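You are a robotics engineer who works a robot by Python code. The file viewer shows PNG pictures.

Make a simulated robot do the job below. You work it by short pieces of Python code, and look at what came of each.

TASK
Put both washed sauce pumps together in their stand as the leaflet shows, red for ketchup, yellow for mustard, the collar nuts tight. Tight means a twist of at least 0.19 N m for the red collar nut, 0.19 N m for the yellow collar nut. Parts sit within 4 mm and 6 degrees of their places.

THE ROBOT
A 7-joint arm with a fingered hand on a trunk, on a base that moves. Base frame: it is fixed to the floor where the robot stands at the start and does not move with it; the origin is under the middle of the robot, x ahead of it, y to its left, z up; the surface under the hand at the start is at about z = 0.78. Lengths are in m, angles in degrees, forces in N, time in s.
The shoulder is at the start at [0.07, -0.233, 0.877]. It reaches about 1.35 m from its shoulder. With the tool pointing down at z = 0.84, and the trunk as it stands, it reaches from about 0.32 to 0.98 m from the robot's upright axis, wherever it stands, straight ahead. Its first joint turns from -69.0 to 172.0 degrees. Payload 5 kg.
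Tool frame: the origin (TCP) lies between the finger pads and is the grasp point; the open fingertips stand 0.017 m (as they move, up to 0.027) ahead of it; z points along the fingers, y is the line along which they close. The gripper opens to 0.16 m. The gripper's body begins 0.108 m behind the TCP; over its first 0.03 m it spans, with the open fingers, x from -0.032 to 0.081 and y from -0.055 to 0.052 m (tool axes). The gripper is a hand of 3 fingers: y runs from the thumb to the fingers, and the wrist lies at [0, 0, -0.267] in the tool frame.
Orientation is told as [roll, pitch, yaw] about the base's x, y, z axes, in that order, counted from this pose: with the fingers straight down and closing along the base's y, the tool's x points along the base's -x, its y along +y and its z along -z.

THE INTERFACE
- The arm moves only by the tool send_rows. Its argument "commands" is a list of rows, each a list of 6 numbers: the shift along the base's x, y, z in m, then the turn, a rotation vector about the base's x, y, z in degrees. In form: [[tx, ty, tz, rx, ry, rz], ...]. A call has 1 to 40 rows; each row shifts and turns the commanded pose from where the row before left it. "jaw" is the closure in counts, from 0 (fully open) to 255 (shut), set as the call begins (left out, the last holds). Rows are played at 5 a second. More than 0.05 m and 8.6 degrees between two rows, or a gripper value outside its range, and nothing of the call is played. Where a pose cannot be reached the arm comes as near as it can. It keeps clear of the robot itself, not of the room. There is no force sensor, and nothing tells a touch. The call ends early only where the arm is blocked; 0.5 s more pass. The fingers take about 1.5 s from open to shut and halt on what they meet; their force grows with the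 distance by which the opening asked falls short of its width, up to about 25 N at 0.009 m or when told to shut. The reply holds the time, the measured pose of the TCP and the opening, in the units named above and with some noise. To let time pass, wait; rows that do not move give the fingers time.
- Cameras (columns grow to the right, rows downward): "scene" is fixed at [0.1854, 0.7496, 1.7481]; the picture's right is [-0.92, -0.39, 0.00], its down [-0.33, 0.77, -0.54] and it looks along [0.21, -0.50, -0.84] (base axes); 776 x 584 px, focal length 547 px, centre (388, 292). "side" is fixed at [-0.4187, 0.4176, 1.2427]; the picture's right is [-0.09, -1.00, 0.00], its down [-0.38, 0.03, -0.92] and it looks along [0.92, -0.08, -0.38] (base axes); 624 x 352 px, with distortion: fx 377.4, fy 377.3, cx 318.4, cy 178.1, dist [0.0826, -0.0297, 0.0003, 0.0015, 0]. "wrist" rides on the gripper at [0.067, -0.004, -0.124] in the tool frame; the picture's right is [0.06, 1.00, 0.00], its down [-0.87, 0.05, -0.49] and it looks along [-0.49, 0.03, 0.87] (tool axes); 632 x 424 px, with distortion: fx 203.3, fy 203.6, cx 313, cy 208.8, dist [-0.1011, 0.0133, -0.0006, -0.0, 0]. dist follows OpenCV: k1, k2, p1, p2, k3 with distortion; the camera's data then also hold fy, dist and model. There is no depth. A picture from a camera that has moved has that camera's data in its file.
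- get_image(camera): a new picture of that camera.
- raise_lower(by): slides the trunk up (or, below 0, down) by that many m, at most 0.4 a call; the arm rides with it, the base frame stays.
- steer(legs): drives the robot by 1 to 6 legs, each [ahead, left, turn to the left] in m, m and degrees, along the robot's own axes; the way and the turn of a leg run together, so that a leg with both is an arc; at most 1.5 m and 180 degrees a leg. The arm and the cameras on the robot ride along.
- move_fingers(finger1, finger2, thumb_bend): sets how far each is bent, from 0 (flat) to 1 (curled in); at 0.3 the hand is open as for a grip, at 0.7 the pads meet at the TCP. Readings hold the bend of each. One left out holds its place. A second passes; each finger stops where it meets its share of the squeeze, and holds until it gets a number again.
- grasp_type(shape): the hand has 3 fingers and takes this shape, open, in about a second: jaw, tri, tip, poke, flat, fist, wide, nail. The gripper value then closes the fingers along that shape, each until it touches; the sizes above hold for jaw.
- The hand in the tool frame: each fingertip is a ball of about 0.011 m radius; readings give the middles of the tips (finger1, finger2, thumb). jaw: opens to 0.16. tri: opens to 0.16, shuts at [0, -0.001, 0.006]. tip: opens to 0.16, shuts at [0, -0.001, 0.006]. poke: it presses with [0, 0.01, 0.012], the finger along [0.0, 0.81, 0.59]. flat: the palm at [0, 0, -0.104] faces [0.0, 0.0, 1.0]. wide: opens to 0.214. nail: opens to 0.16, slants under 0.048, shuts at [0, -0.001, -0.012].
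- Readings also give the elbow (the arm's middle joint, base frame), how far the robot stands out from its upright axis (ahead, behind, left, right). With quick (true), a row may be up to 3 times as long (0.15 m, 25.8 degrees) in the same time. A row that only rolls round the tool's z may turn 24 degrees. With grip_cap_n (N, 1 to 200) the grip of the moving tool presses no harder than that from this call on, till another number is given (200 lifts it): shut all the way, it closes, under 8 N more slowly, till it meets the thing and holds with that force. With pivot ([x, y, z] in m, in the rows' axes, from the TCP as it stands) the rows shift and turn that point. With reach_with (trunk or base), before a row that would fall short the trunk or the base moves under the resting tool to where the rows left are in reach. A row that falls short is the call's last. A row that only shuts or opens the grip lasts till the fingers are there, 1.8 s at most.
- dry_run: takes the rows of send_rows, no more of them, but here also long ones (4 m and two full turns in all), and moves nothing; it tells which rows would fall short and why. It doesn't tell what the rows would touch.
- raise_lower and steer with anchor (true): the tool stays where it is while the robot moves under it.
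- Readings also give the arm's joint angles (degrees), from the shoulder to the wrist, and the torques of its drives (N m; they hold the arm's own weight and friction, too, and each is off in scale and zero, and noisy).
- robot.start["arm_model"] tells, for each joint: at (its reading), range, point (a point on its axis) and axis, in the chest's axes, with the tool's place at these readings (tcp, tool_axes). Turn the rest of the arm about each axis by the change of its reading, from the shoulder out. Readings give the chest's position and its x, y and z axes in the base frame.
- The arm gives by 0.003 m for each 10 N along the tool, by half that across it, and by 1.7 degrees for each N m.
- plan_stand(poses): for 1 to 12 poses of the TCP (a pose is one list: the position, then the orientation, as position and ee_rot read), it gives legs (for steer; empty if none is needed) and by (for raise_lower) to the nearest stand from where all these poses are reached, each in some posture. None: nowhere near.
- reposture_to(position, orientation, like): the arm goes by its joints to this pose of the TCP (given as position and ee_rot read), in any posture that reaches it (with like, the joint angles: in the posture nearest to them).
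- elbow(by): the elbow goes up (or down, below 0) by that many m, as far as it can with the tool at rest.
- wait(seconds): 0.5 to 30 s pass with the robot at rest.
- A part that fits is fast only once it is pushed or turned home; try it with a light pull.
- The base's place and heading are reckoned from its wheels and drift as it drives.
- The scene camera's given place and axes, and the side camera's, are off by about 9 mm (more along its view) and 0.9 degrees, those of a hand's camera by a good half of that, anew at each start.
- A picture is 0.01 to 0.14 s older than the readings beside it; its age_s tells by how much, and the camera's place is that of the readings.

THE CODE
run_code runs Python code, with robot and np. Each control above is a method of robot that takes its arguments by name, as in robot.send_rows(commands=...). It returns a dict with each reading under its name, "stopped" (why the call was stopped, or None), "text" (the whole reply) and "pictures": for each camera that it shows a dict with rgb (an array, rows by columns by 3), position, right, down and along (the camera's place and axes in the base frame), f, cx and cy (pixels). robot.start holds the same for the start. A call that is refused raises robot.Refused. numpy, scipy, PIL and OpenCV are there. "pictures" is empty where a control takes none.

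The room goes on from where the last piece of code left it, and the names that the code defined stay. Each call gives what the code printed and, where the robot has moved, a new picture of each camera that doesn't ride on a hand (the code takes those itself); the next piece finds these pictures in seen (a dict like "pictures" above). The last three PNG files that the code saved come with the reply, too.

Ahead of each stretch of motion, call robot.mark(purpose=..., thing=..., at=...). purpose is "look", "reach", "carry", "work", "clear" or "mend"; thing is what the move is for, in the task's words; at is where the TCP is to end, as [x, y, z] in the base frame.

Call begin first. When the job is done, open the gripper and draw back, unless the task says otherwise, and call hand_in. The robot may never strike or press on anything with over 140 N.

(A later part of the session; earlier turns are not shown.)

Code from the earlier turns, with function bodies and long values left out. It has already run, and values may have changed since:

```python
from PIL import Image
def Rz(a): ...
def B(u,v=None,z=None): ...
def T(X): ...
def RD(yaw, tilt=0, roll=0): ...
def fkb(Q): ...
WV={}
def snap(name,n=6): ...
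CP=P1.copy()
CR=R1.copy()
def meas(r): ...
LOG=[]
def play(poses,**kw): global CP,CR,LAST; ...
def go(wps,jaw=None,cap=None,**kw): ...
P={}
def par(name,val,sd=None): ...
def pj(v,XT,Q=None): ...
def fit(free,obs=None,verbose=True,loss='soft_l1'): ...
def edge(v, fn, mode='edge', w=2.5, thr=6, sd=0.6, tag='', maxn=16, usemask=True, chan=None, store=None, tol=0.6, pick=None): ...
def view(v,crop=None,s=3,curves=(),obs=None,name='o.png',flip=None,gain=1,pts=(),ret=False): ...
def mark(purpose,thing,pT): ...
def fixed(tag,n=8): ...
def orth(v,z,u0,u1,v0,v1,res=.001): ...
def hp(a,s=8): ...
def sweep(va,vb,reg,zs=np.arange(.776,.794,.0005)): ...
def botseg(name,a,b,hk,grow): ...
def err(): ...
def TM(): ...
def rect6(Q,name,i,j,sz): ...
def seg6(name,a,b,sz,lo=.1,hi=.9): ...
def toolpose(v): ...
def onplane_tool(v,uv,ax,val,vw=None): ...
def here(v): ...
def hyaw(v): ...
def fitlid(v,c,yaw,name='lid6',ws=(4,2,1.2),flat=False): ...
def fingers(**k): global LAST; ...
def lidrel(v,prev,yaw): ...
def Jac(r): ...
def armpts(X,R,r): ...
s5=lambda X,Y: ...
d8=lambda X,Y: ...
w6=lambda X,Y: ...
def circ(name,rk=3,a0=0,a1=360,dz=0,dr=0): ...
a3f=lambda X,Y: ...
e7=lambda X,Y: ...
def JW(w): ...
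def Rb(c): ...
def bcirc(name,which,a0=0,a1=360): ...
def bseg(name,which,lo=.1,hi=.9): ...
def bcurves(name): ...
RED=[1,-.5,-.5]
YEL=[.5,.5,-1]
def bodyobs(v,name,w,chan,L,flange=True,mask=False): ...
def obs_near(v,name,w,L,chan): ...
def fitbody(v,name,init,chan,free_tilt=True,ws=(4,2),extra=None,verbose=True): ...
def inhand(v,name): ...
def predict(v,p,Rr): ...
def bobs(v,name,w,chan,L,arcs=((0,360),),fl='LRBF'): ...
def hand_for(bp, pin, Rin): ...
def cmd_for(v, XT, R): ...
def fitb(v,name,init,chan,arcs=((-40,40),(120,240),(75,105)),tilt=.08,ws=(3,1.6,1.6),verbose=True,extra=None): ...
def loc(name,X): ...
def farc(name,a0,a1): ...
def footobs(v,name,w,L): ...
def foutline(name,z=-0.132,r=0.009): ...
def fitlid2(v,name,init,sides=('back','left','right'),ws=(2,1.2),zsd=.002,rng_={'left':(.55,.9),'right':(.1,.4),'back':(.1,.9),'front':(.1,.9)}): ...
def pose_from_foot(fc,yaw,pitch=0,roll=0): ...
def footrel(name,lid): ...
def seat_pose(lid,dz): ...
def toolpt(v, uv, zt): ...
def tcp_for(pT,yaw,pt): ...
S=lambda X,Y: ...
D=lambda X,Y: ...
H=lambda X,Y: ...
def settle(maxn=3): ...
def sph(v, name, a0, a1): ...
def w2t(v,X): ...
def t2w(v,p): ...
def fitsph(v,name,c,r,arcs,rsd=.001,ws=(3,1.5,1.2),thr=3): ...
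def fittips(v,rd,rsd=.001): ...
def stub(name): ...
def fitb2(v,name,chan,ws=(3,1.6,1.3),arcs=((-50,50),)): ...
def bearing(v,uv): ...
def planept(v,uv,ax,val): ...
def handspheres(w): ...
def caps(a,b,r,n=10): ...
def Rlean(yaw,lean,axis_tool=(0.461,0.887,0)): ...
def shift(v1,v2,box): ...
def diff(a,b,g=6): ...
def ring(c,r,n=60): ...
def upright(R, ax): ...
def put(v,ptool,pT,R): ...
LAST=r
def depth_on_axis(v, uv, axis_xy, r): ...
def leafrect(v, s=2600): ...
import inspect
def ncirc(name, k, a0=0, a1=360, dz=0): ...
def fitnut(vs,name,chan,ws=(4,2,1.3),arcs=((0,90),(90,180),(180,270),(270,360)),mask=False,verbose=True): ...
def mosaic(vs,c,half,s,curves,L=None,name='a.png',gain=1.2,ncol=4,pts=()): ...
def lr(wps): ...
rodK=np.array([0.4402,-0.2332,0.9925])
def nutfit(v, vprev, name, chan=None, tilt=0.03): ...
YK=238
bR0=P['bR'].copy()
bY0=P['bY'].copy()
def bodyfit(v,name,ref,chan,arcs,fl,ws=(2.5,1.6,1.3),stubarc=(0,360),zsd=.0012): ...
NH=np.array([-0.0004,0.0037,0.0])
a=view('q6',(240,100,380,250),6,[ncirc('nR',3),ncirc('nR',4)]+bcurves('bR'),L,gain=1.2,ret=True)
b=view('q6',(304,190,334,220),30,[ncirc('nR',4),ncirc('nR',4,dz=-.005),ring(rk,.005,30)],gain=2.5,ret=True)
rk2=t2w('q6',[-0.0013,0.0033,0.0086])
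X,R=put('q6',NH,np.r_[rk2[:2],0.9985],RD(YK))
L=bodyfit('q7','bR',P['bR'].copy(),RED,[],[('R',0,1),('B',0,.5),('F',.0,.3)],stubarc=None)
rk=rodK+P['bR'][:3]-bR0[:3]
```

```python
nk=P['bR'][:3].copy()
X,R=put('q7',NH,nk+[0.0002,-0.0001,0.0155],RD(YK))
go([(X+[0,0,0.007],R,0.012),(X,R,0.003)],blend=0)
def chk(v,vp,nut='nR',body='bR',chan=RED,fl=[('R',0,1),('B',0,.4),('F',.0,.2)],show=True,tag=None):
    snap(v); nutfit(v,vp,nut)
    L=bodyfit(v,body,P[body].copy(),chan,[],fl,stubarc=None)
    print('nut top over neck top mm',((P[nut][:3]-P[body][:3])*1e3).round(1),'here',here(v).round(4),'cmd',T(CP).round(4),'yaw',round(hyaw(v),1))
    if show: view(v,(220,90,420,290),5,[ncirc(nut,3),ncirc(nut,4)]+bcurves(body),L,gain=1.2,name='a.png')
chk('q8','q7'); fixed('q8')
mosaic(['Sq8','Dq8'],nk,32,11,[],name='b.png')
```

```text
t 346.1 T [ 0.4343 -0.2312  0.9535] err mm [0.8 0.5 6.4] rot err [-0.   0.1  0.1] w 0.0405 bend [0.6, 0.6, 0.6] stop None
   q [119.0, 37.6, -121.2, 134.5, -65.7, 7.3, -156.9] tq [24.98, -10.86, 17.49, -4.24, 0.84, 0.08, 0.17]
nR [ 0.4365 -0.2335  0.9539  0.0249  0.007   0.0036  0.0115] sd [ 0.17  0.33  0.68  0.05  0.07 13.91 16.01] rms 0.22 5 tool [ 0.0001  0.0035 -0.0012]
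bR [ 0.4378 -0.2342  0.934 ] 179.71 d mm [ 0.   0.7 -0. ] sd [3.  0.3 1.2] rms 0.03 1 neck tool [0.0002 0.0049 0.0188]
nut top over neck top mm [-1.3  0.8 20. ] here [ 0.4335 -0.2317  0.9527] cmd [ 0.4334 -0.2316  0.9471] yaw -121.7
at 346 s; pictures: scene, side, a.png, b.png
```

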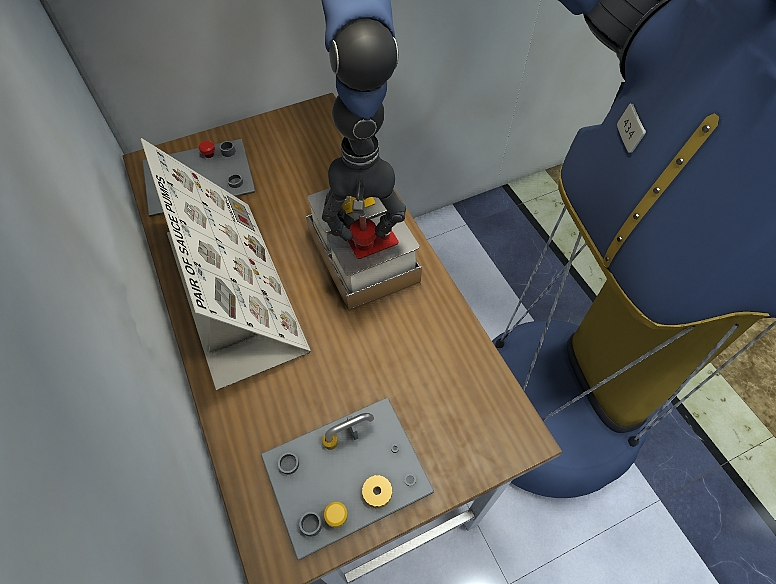

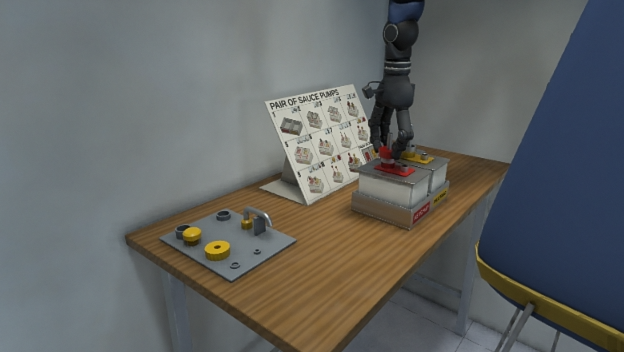

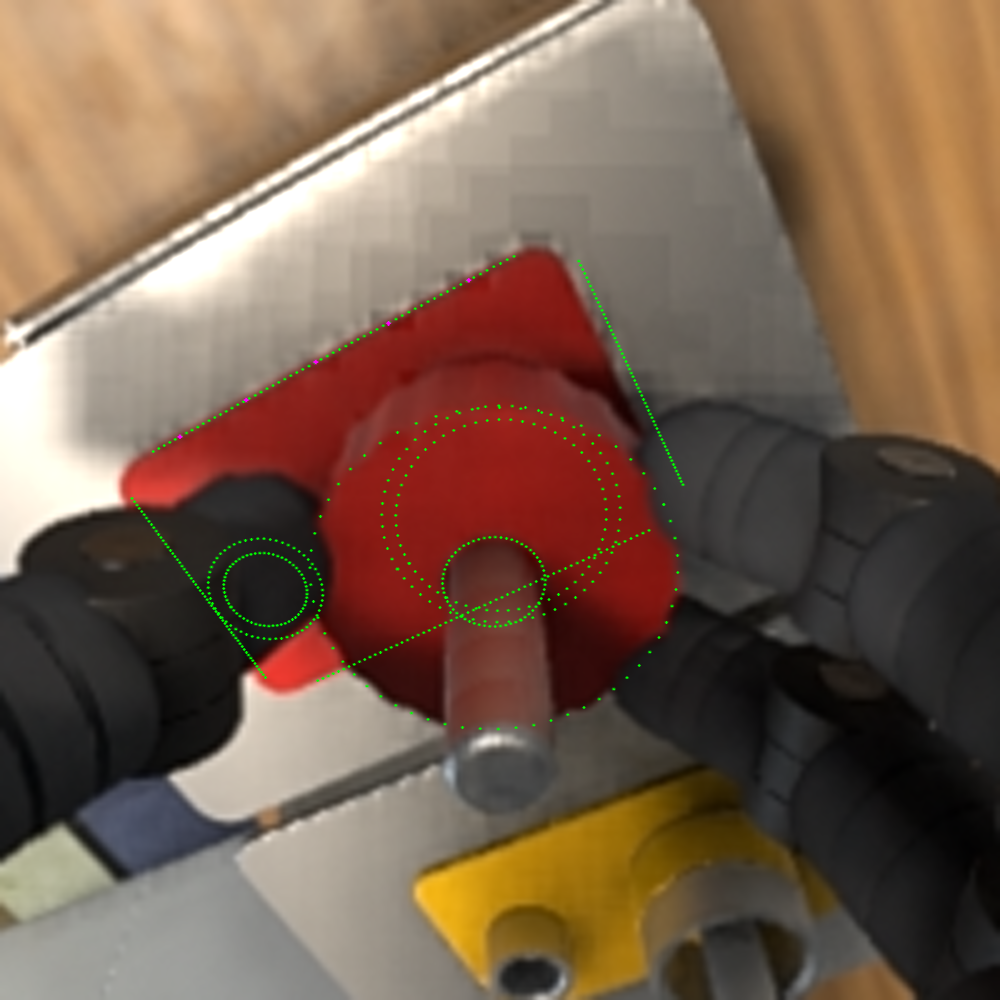

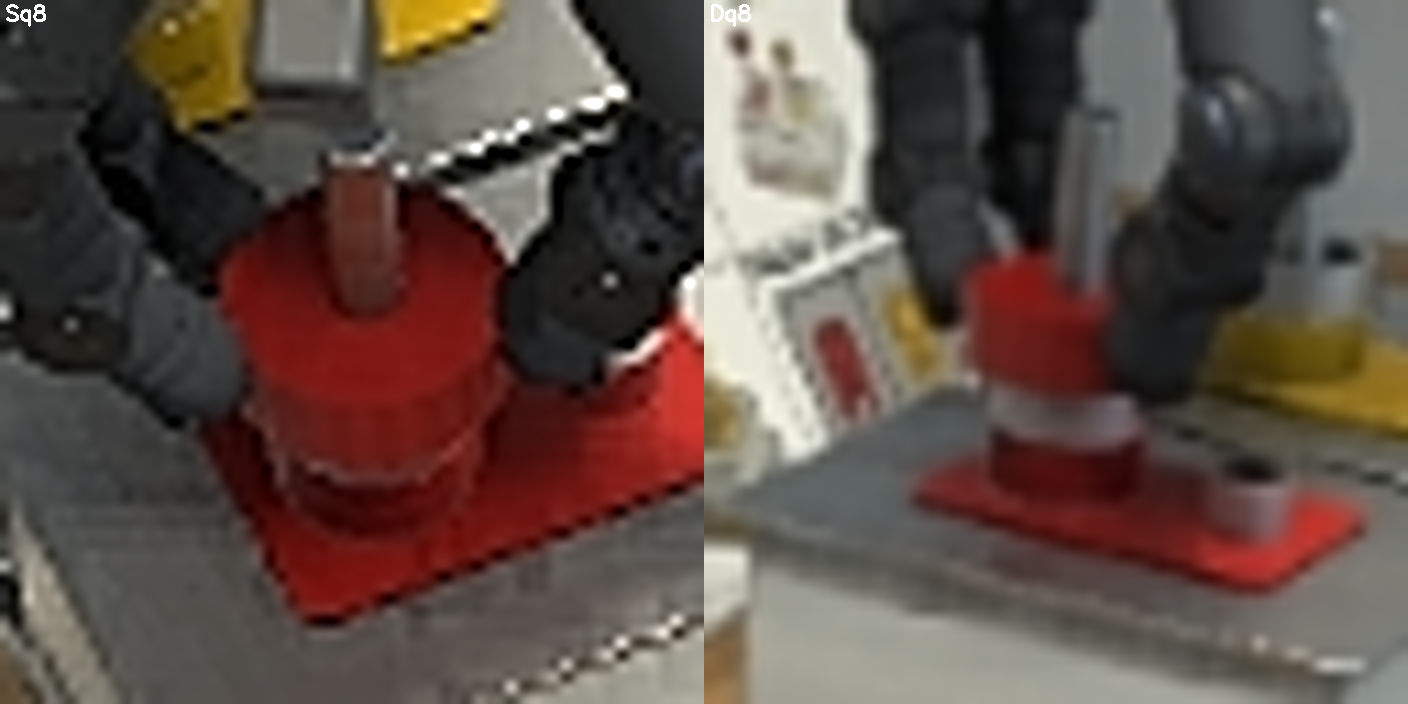

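```python
L=bodyfit('q8','bR',np.r_[0.4362,-0.2342,0.934,P['bR'][3]],RED,[],[('R',0,1),('B',0,.5),('F',.9,1),('L',.85,1)],stubarc=None,ws=(3,2,1.3))
print(((P['nR'][:3]-P['bR'][:3])*1e3).round(1))
L2=bodyfit('q8','bY',bY0+np.r_[P['bR'][:3]-bR0[:3],0,0,0],YEL,[],[('R',0.4,1),('F',0,.5)],ws=(3,2,1.3))
view('q8',(220,90,420,310),5,[ncirc('nR',3),ncirc('nR',4),ncirc('nR',3,dz=-.0185)]+bcurves('bR')+bcurves('bY'),L+L2,gain=1.5,name='a.png')
print(shift('Sq5','Sq8',(345,255,420,300)),shift('Dq5','Dq8',(355,172,440,225)))
print(shift('Sq0','Sq8',(350,246,380,262)))
print([ (l[2]['t'],l[2]['joint torques']) for l in LOG[-5:]])
```

```text
bR [ 0.4354 -0.2343  0.9337] 179.83 d mm [-0.8 -0.1 -0.3] sd [0.16 0.23 0.52] rms 0.11 4 neck tool [-0.0011  0.0029  0.019 ]
[ 1.1  0.8 20.2]
bY [ 0.4325 -0.3501  0.9324] 179.49 d mm [ 1.2 -2.4  0.1] sd [0.56 0.93 0.98] rms 0.27 3 neck tool [-0.1012  0.0613  0.0207]
(array([ 0.  , -0.02]), 0.982) (array([0.  , 0.05]), 0.996)
(array([0.4, 0.1]), 0.923)
[(337.4, [37.81, -10.18, 19.92, -9.35, -0.07, 0.32, 0.13]), (342.1, [27.57, -11.79, 21.15, -6.19, 0.1, 0.3, 0.32]), (343.6, [27.04, -11.48, 20.48, -5.85, 0.13, 0.31, 0.18]), (344.9, [27.84, -9.42, 21.27, -4.5, 0.01, 0.22, 0.25]), (346.1, [24.98, -10.86, 17.49, -4.24, 0.84, 0.08, 0.17])]
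at 346 s; pictures: a.png
```

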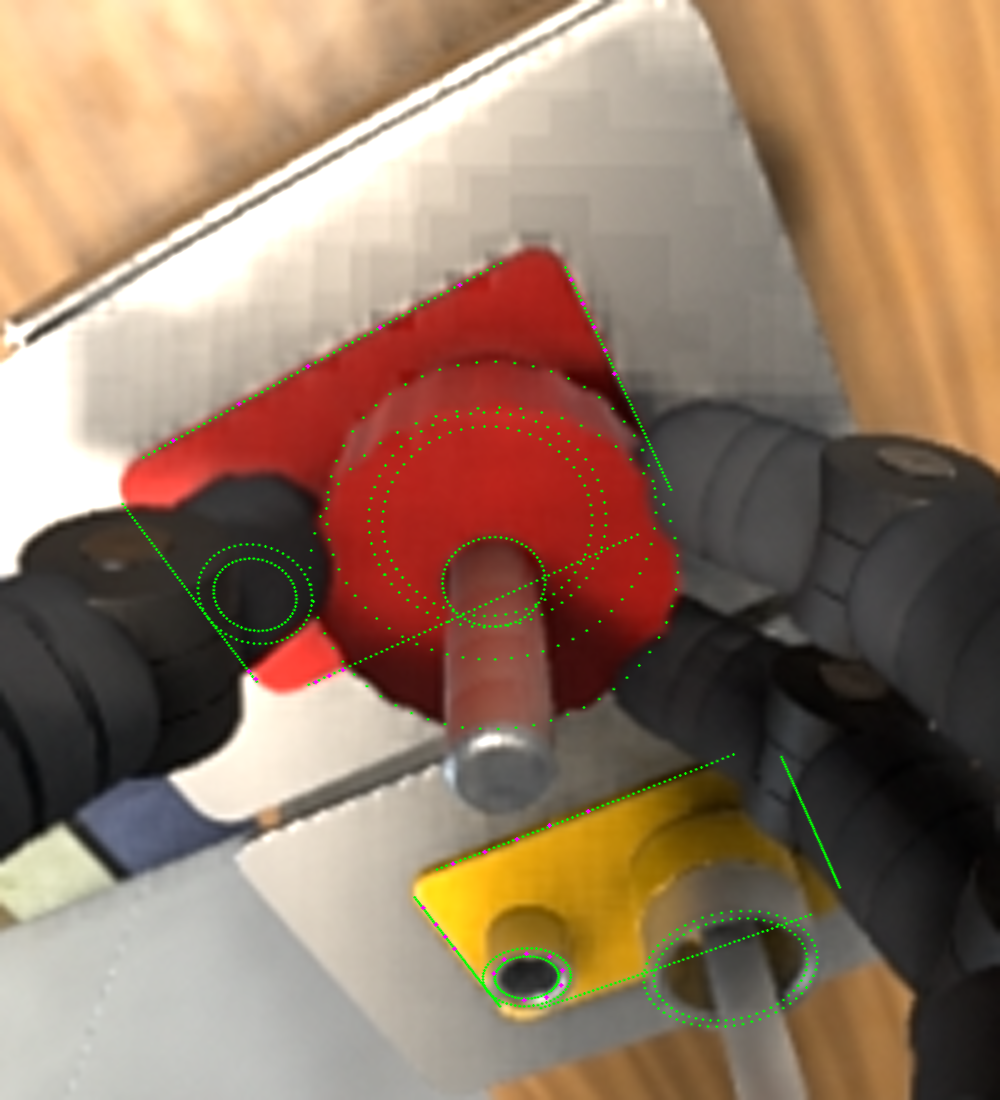

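```python
PV=np.array([0.0002,0.0028,0.0])
def turnposes(dyaw,dz,step=8.0,dxy=(0,0),ease=True):
    c=CP+CR@PV; n=int(np.ceil(abs(dyaw)/step))
    if ease and n>=3:
        w=np.ones(n+1); w[0]=w[-1]=.5; s=np.cumsum(w)/w.sum()
    else: s=np.arange(1,n+1)/n
    out=[]
    for k in s:
        R=Rz(dyaw*k)@CR; out.append((c+B(dxy[0],dxy[1],dz)*k-R@PV,R))
    return out
def ncen(): 
    X,R=meas(LAST); return T(X+R@PV), T(CP+CR@PV)
print(ncen())
mark('work','red collar nut',[0.4375,-0.233,0.939])
play(turnposes(-90,0.001))
print(ncen())
snap('q9'); fixed('q9'); nutfit('q9','q8','nR'); print(here('q9'),T(CP),hyaw('q9'))
view('q9',(200,70,440,310),4,[ncirc('nR',3),ncirc('nR',4),ncirc('nR',3,dz=-.0185)]+bcurves('bR'),gain=1.3,name='a.png')
mosaic(['Sq8','Dq8','Sq9','Dq9'],nk,32,10,[],name='b.png',ncol=2)
```

```text
(array([ 0.4367, -0.2325,  0.9535]), array([ 0.4359, -0.2329,  0.9471]))
t 349.1 T [ 0.4376 -0.2305  0.9518] err mm [ 0.4 -0.1  3.7] rot err [-0.1 -0.1  0.1] w 0.0402 bend [0.6, 0.6, 0.6] stop None
   q [117.2, 37.8, -119.0, 134.0, -67.8, 7.1, -67.1] tq [24.77, -10.86, 18.26, -2.4, 1.24, 0.36, 0.18]
(array([ 0.4363, -0.233 ,  0.9518]), array([ 0.4359, -0.2329,  0.9481]))
nR [ 0.4353 -0.2335  0.9529  0.0249  0.0069 -0.0039 -0.0047] sd [ 0.33  0.17  0.68  0.05  0.06 15.83 14.98] rms 0.22 5 tool [ 0.0003  0.0035 -0.0009]
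[ 0.4369 -0.2304  0.9519] [ 0.4372 -0.2304  0.9481] -211.7207515382884
at 349 s; pictures: scene, side, a.png, b.png
```

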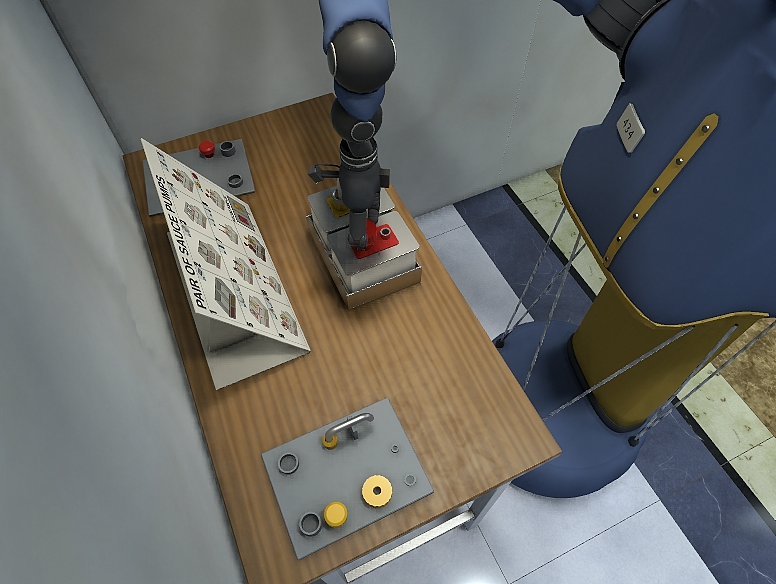

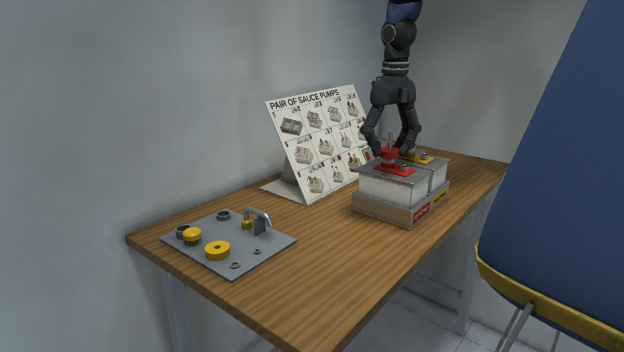

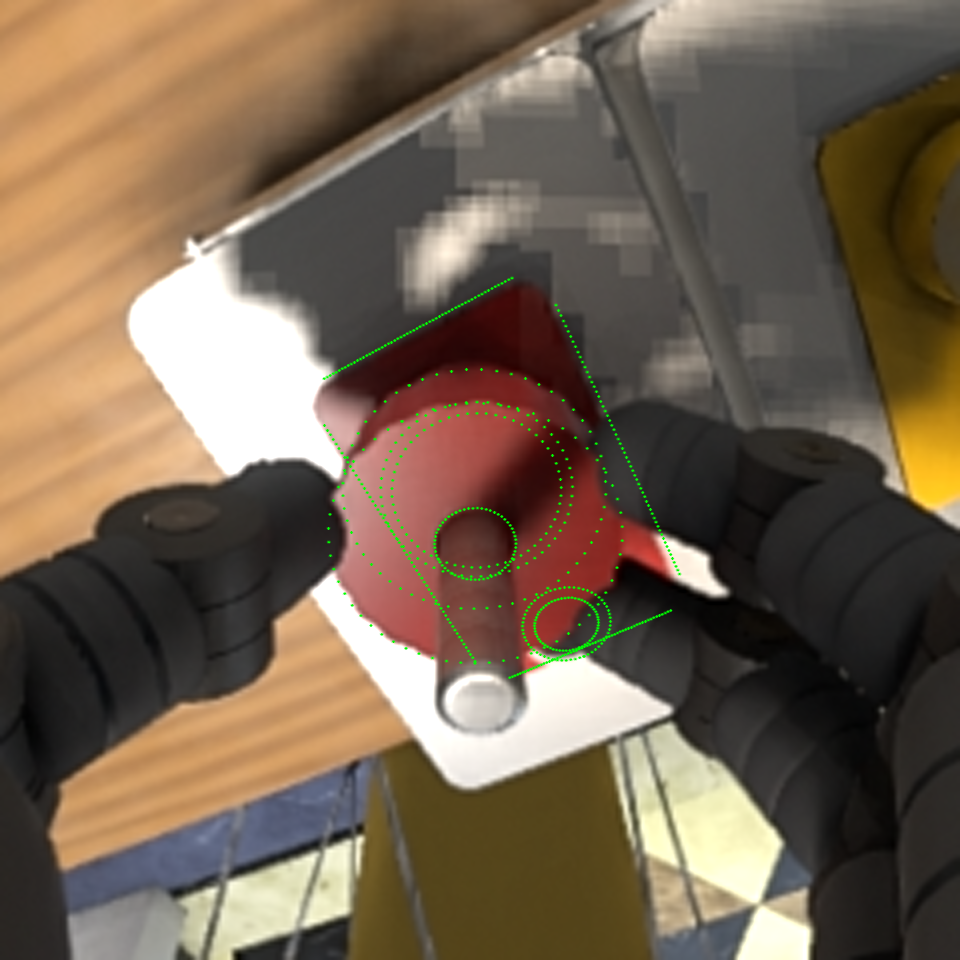

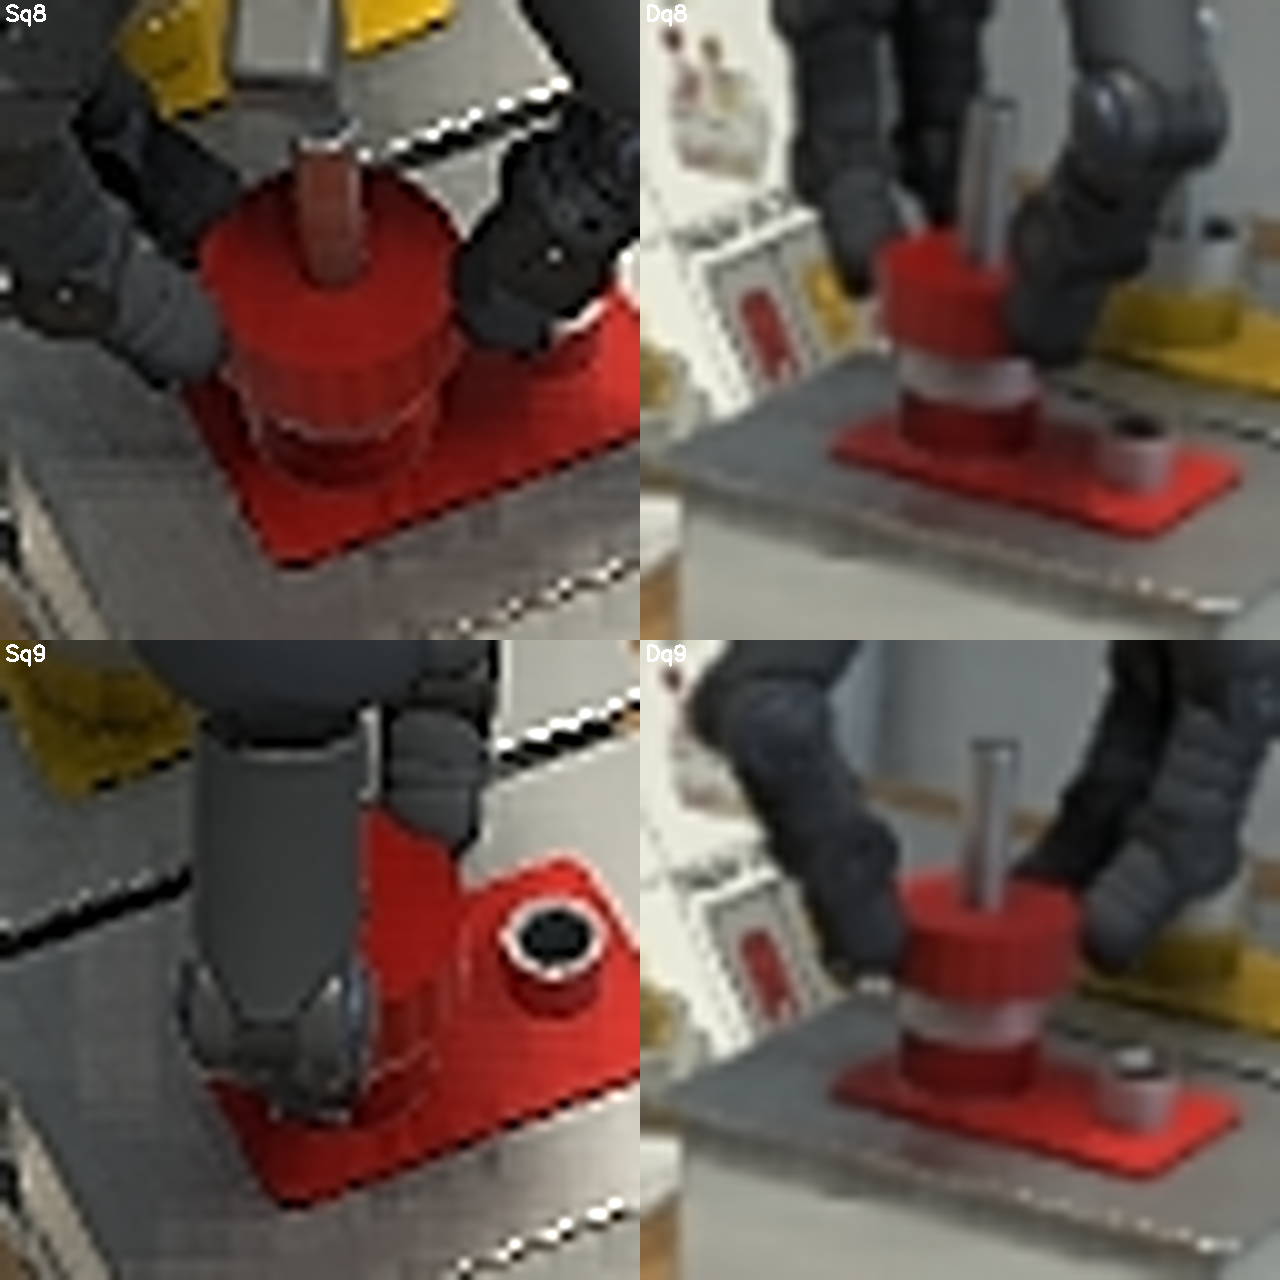

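```python
def wrenchJ(r):
    q=np.array(r['joint angles']); x,R_,Pp,A=fkb(q[None]); C=np.array(r['chest axes']).T
    J=np.concatenate([np.cross(A[0],x[0]-Pp[0])@C.T,A[0]@C.T],1); return np.c_[T(J[:,:3]),T(J[:,3:])]
J=wrenchJ(LAST); print(J.round(3))
def prof(v,x0,x1,y0,y1):
    a=WV[v]['rgb'][y0:y1,x0:x1].mean(1); return a[:,1]
q=pj('Dq9',nk).ravel(); print(q)
for v in ('Dq5','Dq8','Dq9'): print(v,prof(v,383,388,152,168).round(0))
print((pj('Dq9',nk+[0,0,.01])-pj('Dq9',nk)))
```

```text
[[ 0.317 -0.064  0.478 -0.191 -0.982 -0.004]
 [ 0.009 -0.285  0.031  0.448 -0.083 -0.89 ]
 [ 0.246  0.358  0.345  0.573 -0.738  0.357]
 [-0.548  0.089 -0.074 -0.059  0.398  0.916]
 [ 0.055  0.355 -0.002  0.98  -0.152  0.129]
 [-0.264  0.041 -0.001  0.154  0.988 -0.007]
 [-0.     0.    -0.     0.004 -0.007 -1.   ]]
[387.8294 155.7755]
Dq5 [91. 84. 59. 47. 48. 66. 80. 79. 77. 71. 66. 33. 17. 15. 13. 13.]
Dq8 [22. 22. 23. 23. 23. 25. 37. 53. 62. 67. 63. 31. 18. 15. 13. 13.]
Dq9 [22. 18. 19. 20. 20. 21. 29. 49. 57. 64. 64. 33. 17. 16. 13. 13.]
[ 0.3269 -3.7686]
at 349 s; pictures: none, as the robot has not moved
```

```python
def nutz(tag,x=(383,388),y=(152,172)):
    print(tag,prof('D'+tag,x[0],x[1],y[0],y[1]).round(0))
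try:
    play(turnposes(-230,-0.002,step=14,dxy=(0.001,-0.0007)),grip_cap_n=12)
except robot.Refused as e:
    print('refused',e)
    play(turnposes(-230,-0.002,step=8.4,dxy=(0.001,-0.0007)),grip_cap_n=12)
print(ncen())
snap('r0'); fixed('r0'); nutfit('r0','q9','nR'); print(here('r0'),T(CP),hyaw('r0')); nutz('r0')
view('r0',(200,70,440,310),4,[ncirc('nR',3),ncirc('nR',4),ncirc('nR',3,dz=-.0185)]+bcurves('bR'),gain=1.3,name='a.png')
mosaic(['Sr0','Dr0'],nk,32,10,[],name='b.png',ncol=2)
```

```text
t 353.1 T [ 0.4349 -0.2332  0.95  ] err mm [0.8 1.  3.9] rot err [-0.  -0.3  0. ] w 0.0401 bend [0.6, 0.6, 0.61] stop None
   q [112.5, 40.3, -113.1, 134.4, -72.4, 6.1, 162.5] tq [24.92, -9.04, 18.3, -0.51, 0.51, 0.59, 0.11]
(array([ 0.4377, -0.2326,  0.95  ]), array([ 0.4369, -0.2336,  0.9461]))
nR [ 0.4388 -0.2335  0.9492  0.0249  0.0069 -0.001  -0.0078] sd [ 0.12  0.36  0.68  0.05  0.07 14.22 15.6 ] rms 0.2 5 tool [ 0.      0.0036 -0.0012]
[ 0.4352 -0.2341  0.948 ] [ 0.4342 -0.2342  0.9461] -81.88128176138946
r0 [32. 28. 26. 26. 26. 25. 26. 34. 50. 58. 60. 29. 16. 15. 14. 13. 19. 25. 23. 20.]
at 353 s; pictures: scene, side, a.png, b.png
```

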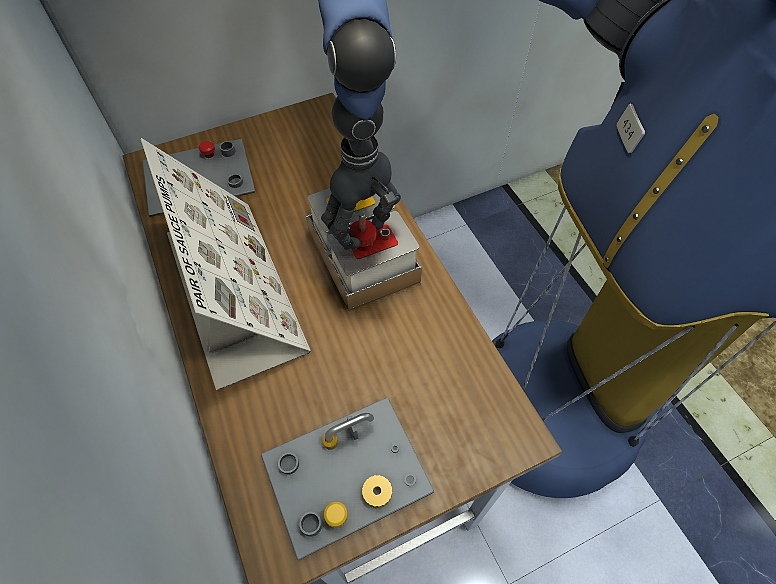

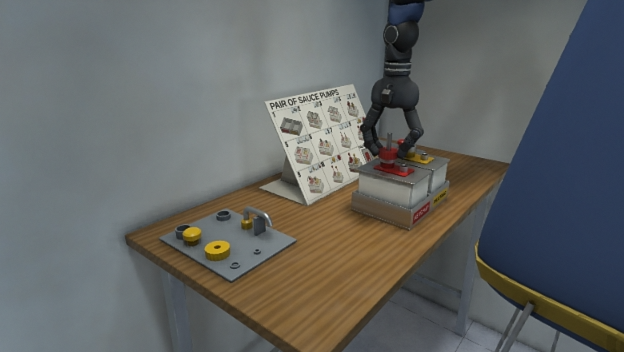

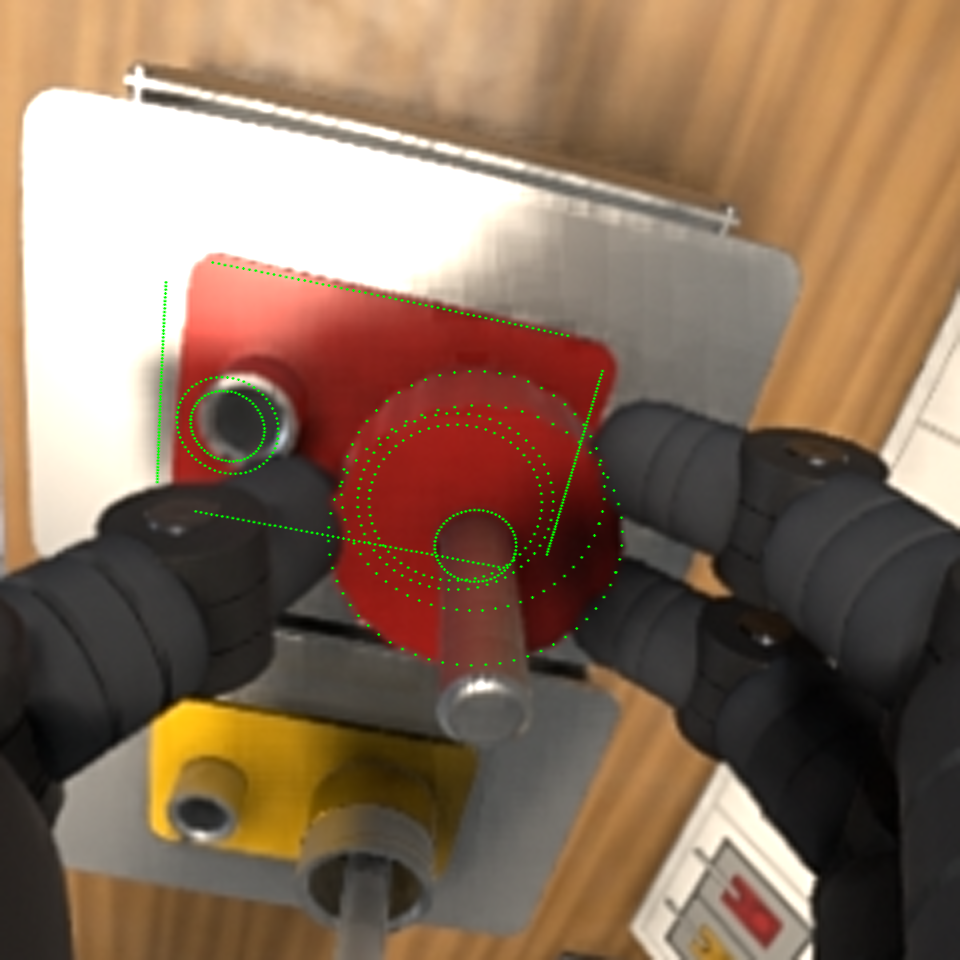

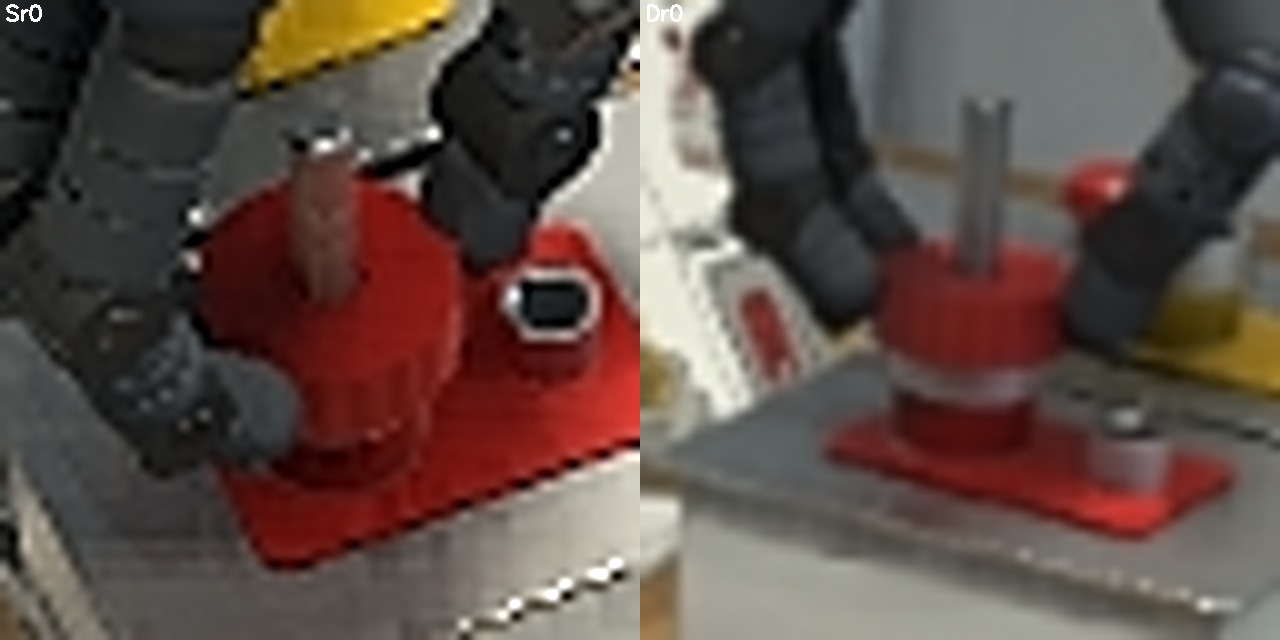

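```python
def rewind(dyaw,dz=0,dxy=(0,0),w=0.057):
    play([(CP,CR)]+turnposes(dyaw,dz,step=22,dxy=dxy),jaw=JW(w))
rewind(320,0.0005)
snap('r1'); fixed('r1'); nutfit('r1','r0','nR'); print(here('r1'),T(CP),hyaw('r1')); nutz('r1')
view('r1',(200,70,440,310),4,[ncirc('nR',3),ncirc('nR',4),ncirc('nR',3,dz=-.0185)],gain=1.3,name='a.png')
mosaic(['Sr1','Dr1'],nk,32,10,[],name='b.png',ncol=2)
```

```text
t 357.8 T [ 0.437  -0.233   0.9474] err mm [ 2.6 -0.7  0.8] rot err [0.1 0.1 0.1] w 0.0567 bend [0.56, 0.56, 0.56] stop None
   q [118.5, 37.7, -121.4, 134.4, -65.4, 6.7, -157.2] tq [28.33, -8.49, 21.21, -3.55, -0.12, 0.35, 0.29]
nR [ 0.4376 -0.2341  0.9516  0.0249  0.007   0.0141  0.0061] sd [ 0.16  0.31  0.62  0.05  0.07 13.61 15.72] rms 0.2 5 tool [ 0.0015  0.0039 -0.004 ]
[ 0.4335 -0.2333  0.9477] [ 0.4344 -0.2323  0.9466] -121.7001583600749
r1 [26. 22. 22. 23. 23. 23. 24. 32. 49. 57. 60. 28. 15. 15. 13. 12. 19. 23. 21. 19.]
at 358 s; pictures: scene, side, a.png, b.png
```

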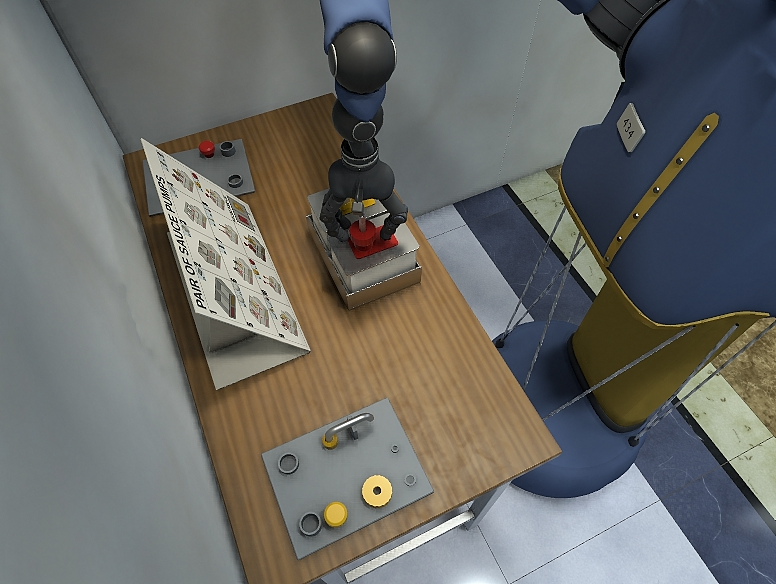

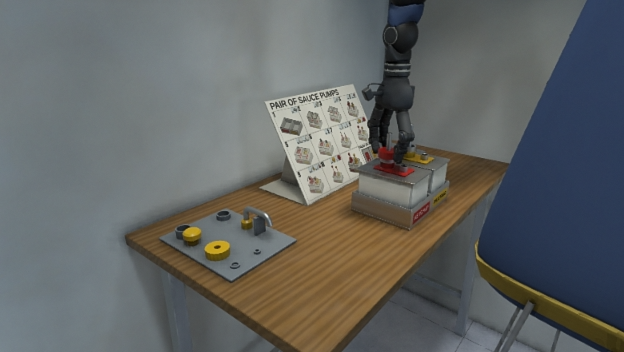

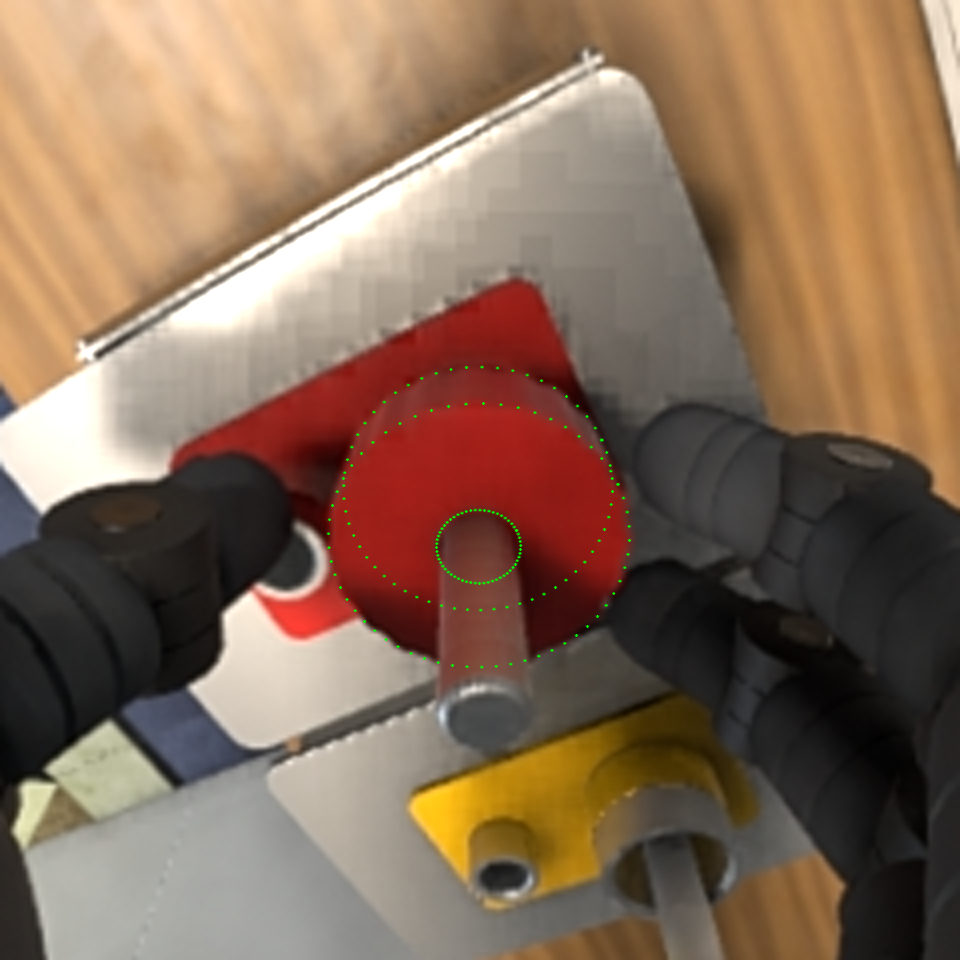

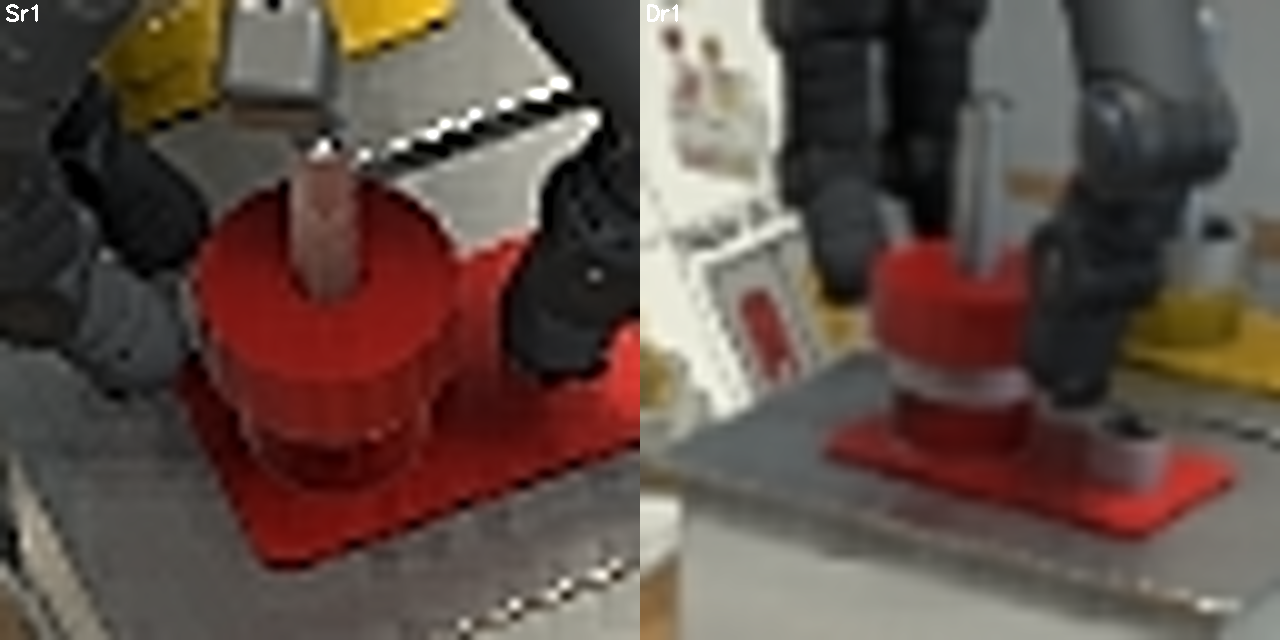

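```python
L=bodyfit('r1','bR',np.r_[P['nR'][:2],0.934,bR0[3]-0.04],RED,[],[('R',0,1),('B',0,.4),('F',.8,1),('L',.85,1)],stubarc=None,ws=(4,2,1.3))
L2=bodyfit('r1','bY',bY0+np.r_[-0.002,-0.002,0,0,0,0],YEL,[],[('R',0.4,1),('F',0,.5)],ws=(3,2,1.3))
view('r1',(200,70,440,310),4,[ncirc('nR',3)]+bcurves('bR')+bcurves('bY'),L+L2,gain=1.3,name='a.png')
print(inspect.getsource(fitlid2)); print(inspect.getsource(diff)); print([k for k in P if not k.startswith('n_')])
a=np.hstack([view('Sq0',(300,165,430,315),6,ret=True),view('Sr1',(300,165,430,315),6,ret=True)]); Image.fromarray(a).save('b.png')
print('lidK',shift('Sq0','Sr1',(338,262,362,284)),shift('Sq0','Sr1',(400,235,425,258)),'stand',shift('Sq0','Sr1',(340,290,365,312)),shift('Sq0','Sr1',(408,265,428,292)))
```

```text
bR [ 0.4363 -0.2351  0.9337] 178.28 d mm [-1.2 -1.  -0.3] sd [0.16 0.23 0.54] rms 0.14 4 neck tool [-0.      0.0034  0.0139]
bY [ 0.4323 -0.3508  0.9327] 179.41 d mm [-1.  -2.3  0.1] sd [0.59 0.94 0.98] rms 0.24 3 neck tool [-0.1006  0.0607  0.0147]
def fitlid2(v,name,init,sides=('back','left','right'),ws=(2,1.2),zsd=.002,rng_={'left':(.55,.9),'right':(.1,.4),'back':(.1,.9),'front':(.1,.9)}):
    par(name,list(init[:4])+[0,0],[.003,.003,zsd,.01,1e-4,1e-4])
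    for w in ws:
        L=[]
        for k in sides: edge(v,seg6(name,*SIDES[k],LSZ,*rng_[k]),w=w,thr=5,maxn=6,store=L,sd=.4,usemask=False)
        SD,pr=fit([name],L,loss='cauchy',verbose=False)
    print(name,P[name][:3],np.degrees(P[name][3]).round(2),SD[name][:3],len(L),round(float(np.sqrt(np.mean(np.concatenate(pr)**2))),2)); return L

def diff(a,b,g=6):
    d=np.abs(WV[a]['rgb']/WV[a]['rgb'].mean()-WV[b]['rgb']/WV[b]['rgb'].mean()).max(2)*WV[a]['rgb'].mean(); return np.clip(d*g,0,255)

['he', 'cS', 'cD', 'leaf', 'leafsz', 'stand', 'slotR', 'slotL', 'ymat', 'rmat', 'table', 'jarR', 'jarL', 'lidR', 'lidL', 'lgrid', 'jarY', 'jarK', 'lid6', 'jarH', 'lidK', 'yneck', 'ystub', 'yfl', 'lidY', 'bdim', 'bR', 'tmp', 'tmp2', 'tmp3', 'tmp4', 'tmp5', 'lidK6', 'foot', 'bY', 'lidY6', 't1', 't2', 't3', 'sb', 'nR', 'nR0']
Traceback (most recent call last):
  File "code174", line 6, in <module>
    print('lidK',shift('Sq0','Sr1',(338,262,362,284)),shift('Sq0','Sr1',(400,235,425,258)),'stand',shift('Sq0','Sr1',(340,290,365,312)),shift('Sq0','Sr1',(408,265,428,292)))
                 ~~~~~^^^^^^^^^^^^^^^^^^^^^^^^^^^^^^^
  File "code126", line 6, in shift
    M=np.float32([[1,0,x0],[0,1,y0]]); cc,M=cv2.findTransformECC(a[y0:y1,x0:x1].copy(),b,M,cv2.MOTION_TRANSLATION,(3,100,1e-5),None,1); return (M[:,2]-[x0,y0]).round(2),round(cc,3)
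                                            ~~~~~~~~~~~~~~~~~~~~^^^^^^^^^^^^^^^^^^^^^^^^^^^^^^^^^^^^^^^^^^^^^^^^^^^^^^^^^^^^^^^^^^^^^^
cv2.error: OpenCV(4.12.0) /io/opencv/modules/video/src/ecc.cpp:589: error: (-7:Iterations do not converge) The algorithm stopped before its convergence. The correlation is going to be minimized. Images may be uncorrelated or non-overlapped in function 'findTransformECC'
at 358 s; pictures: a.png, b.png
```

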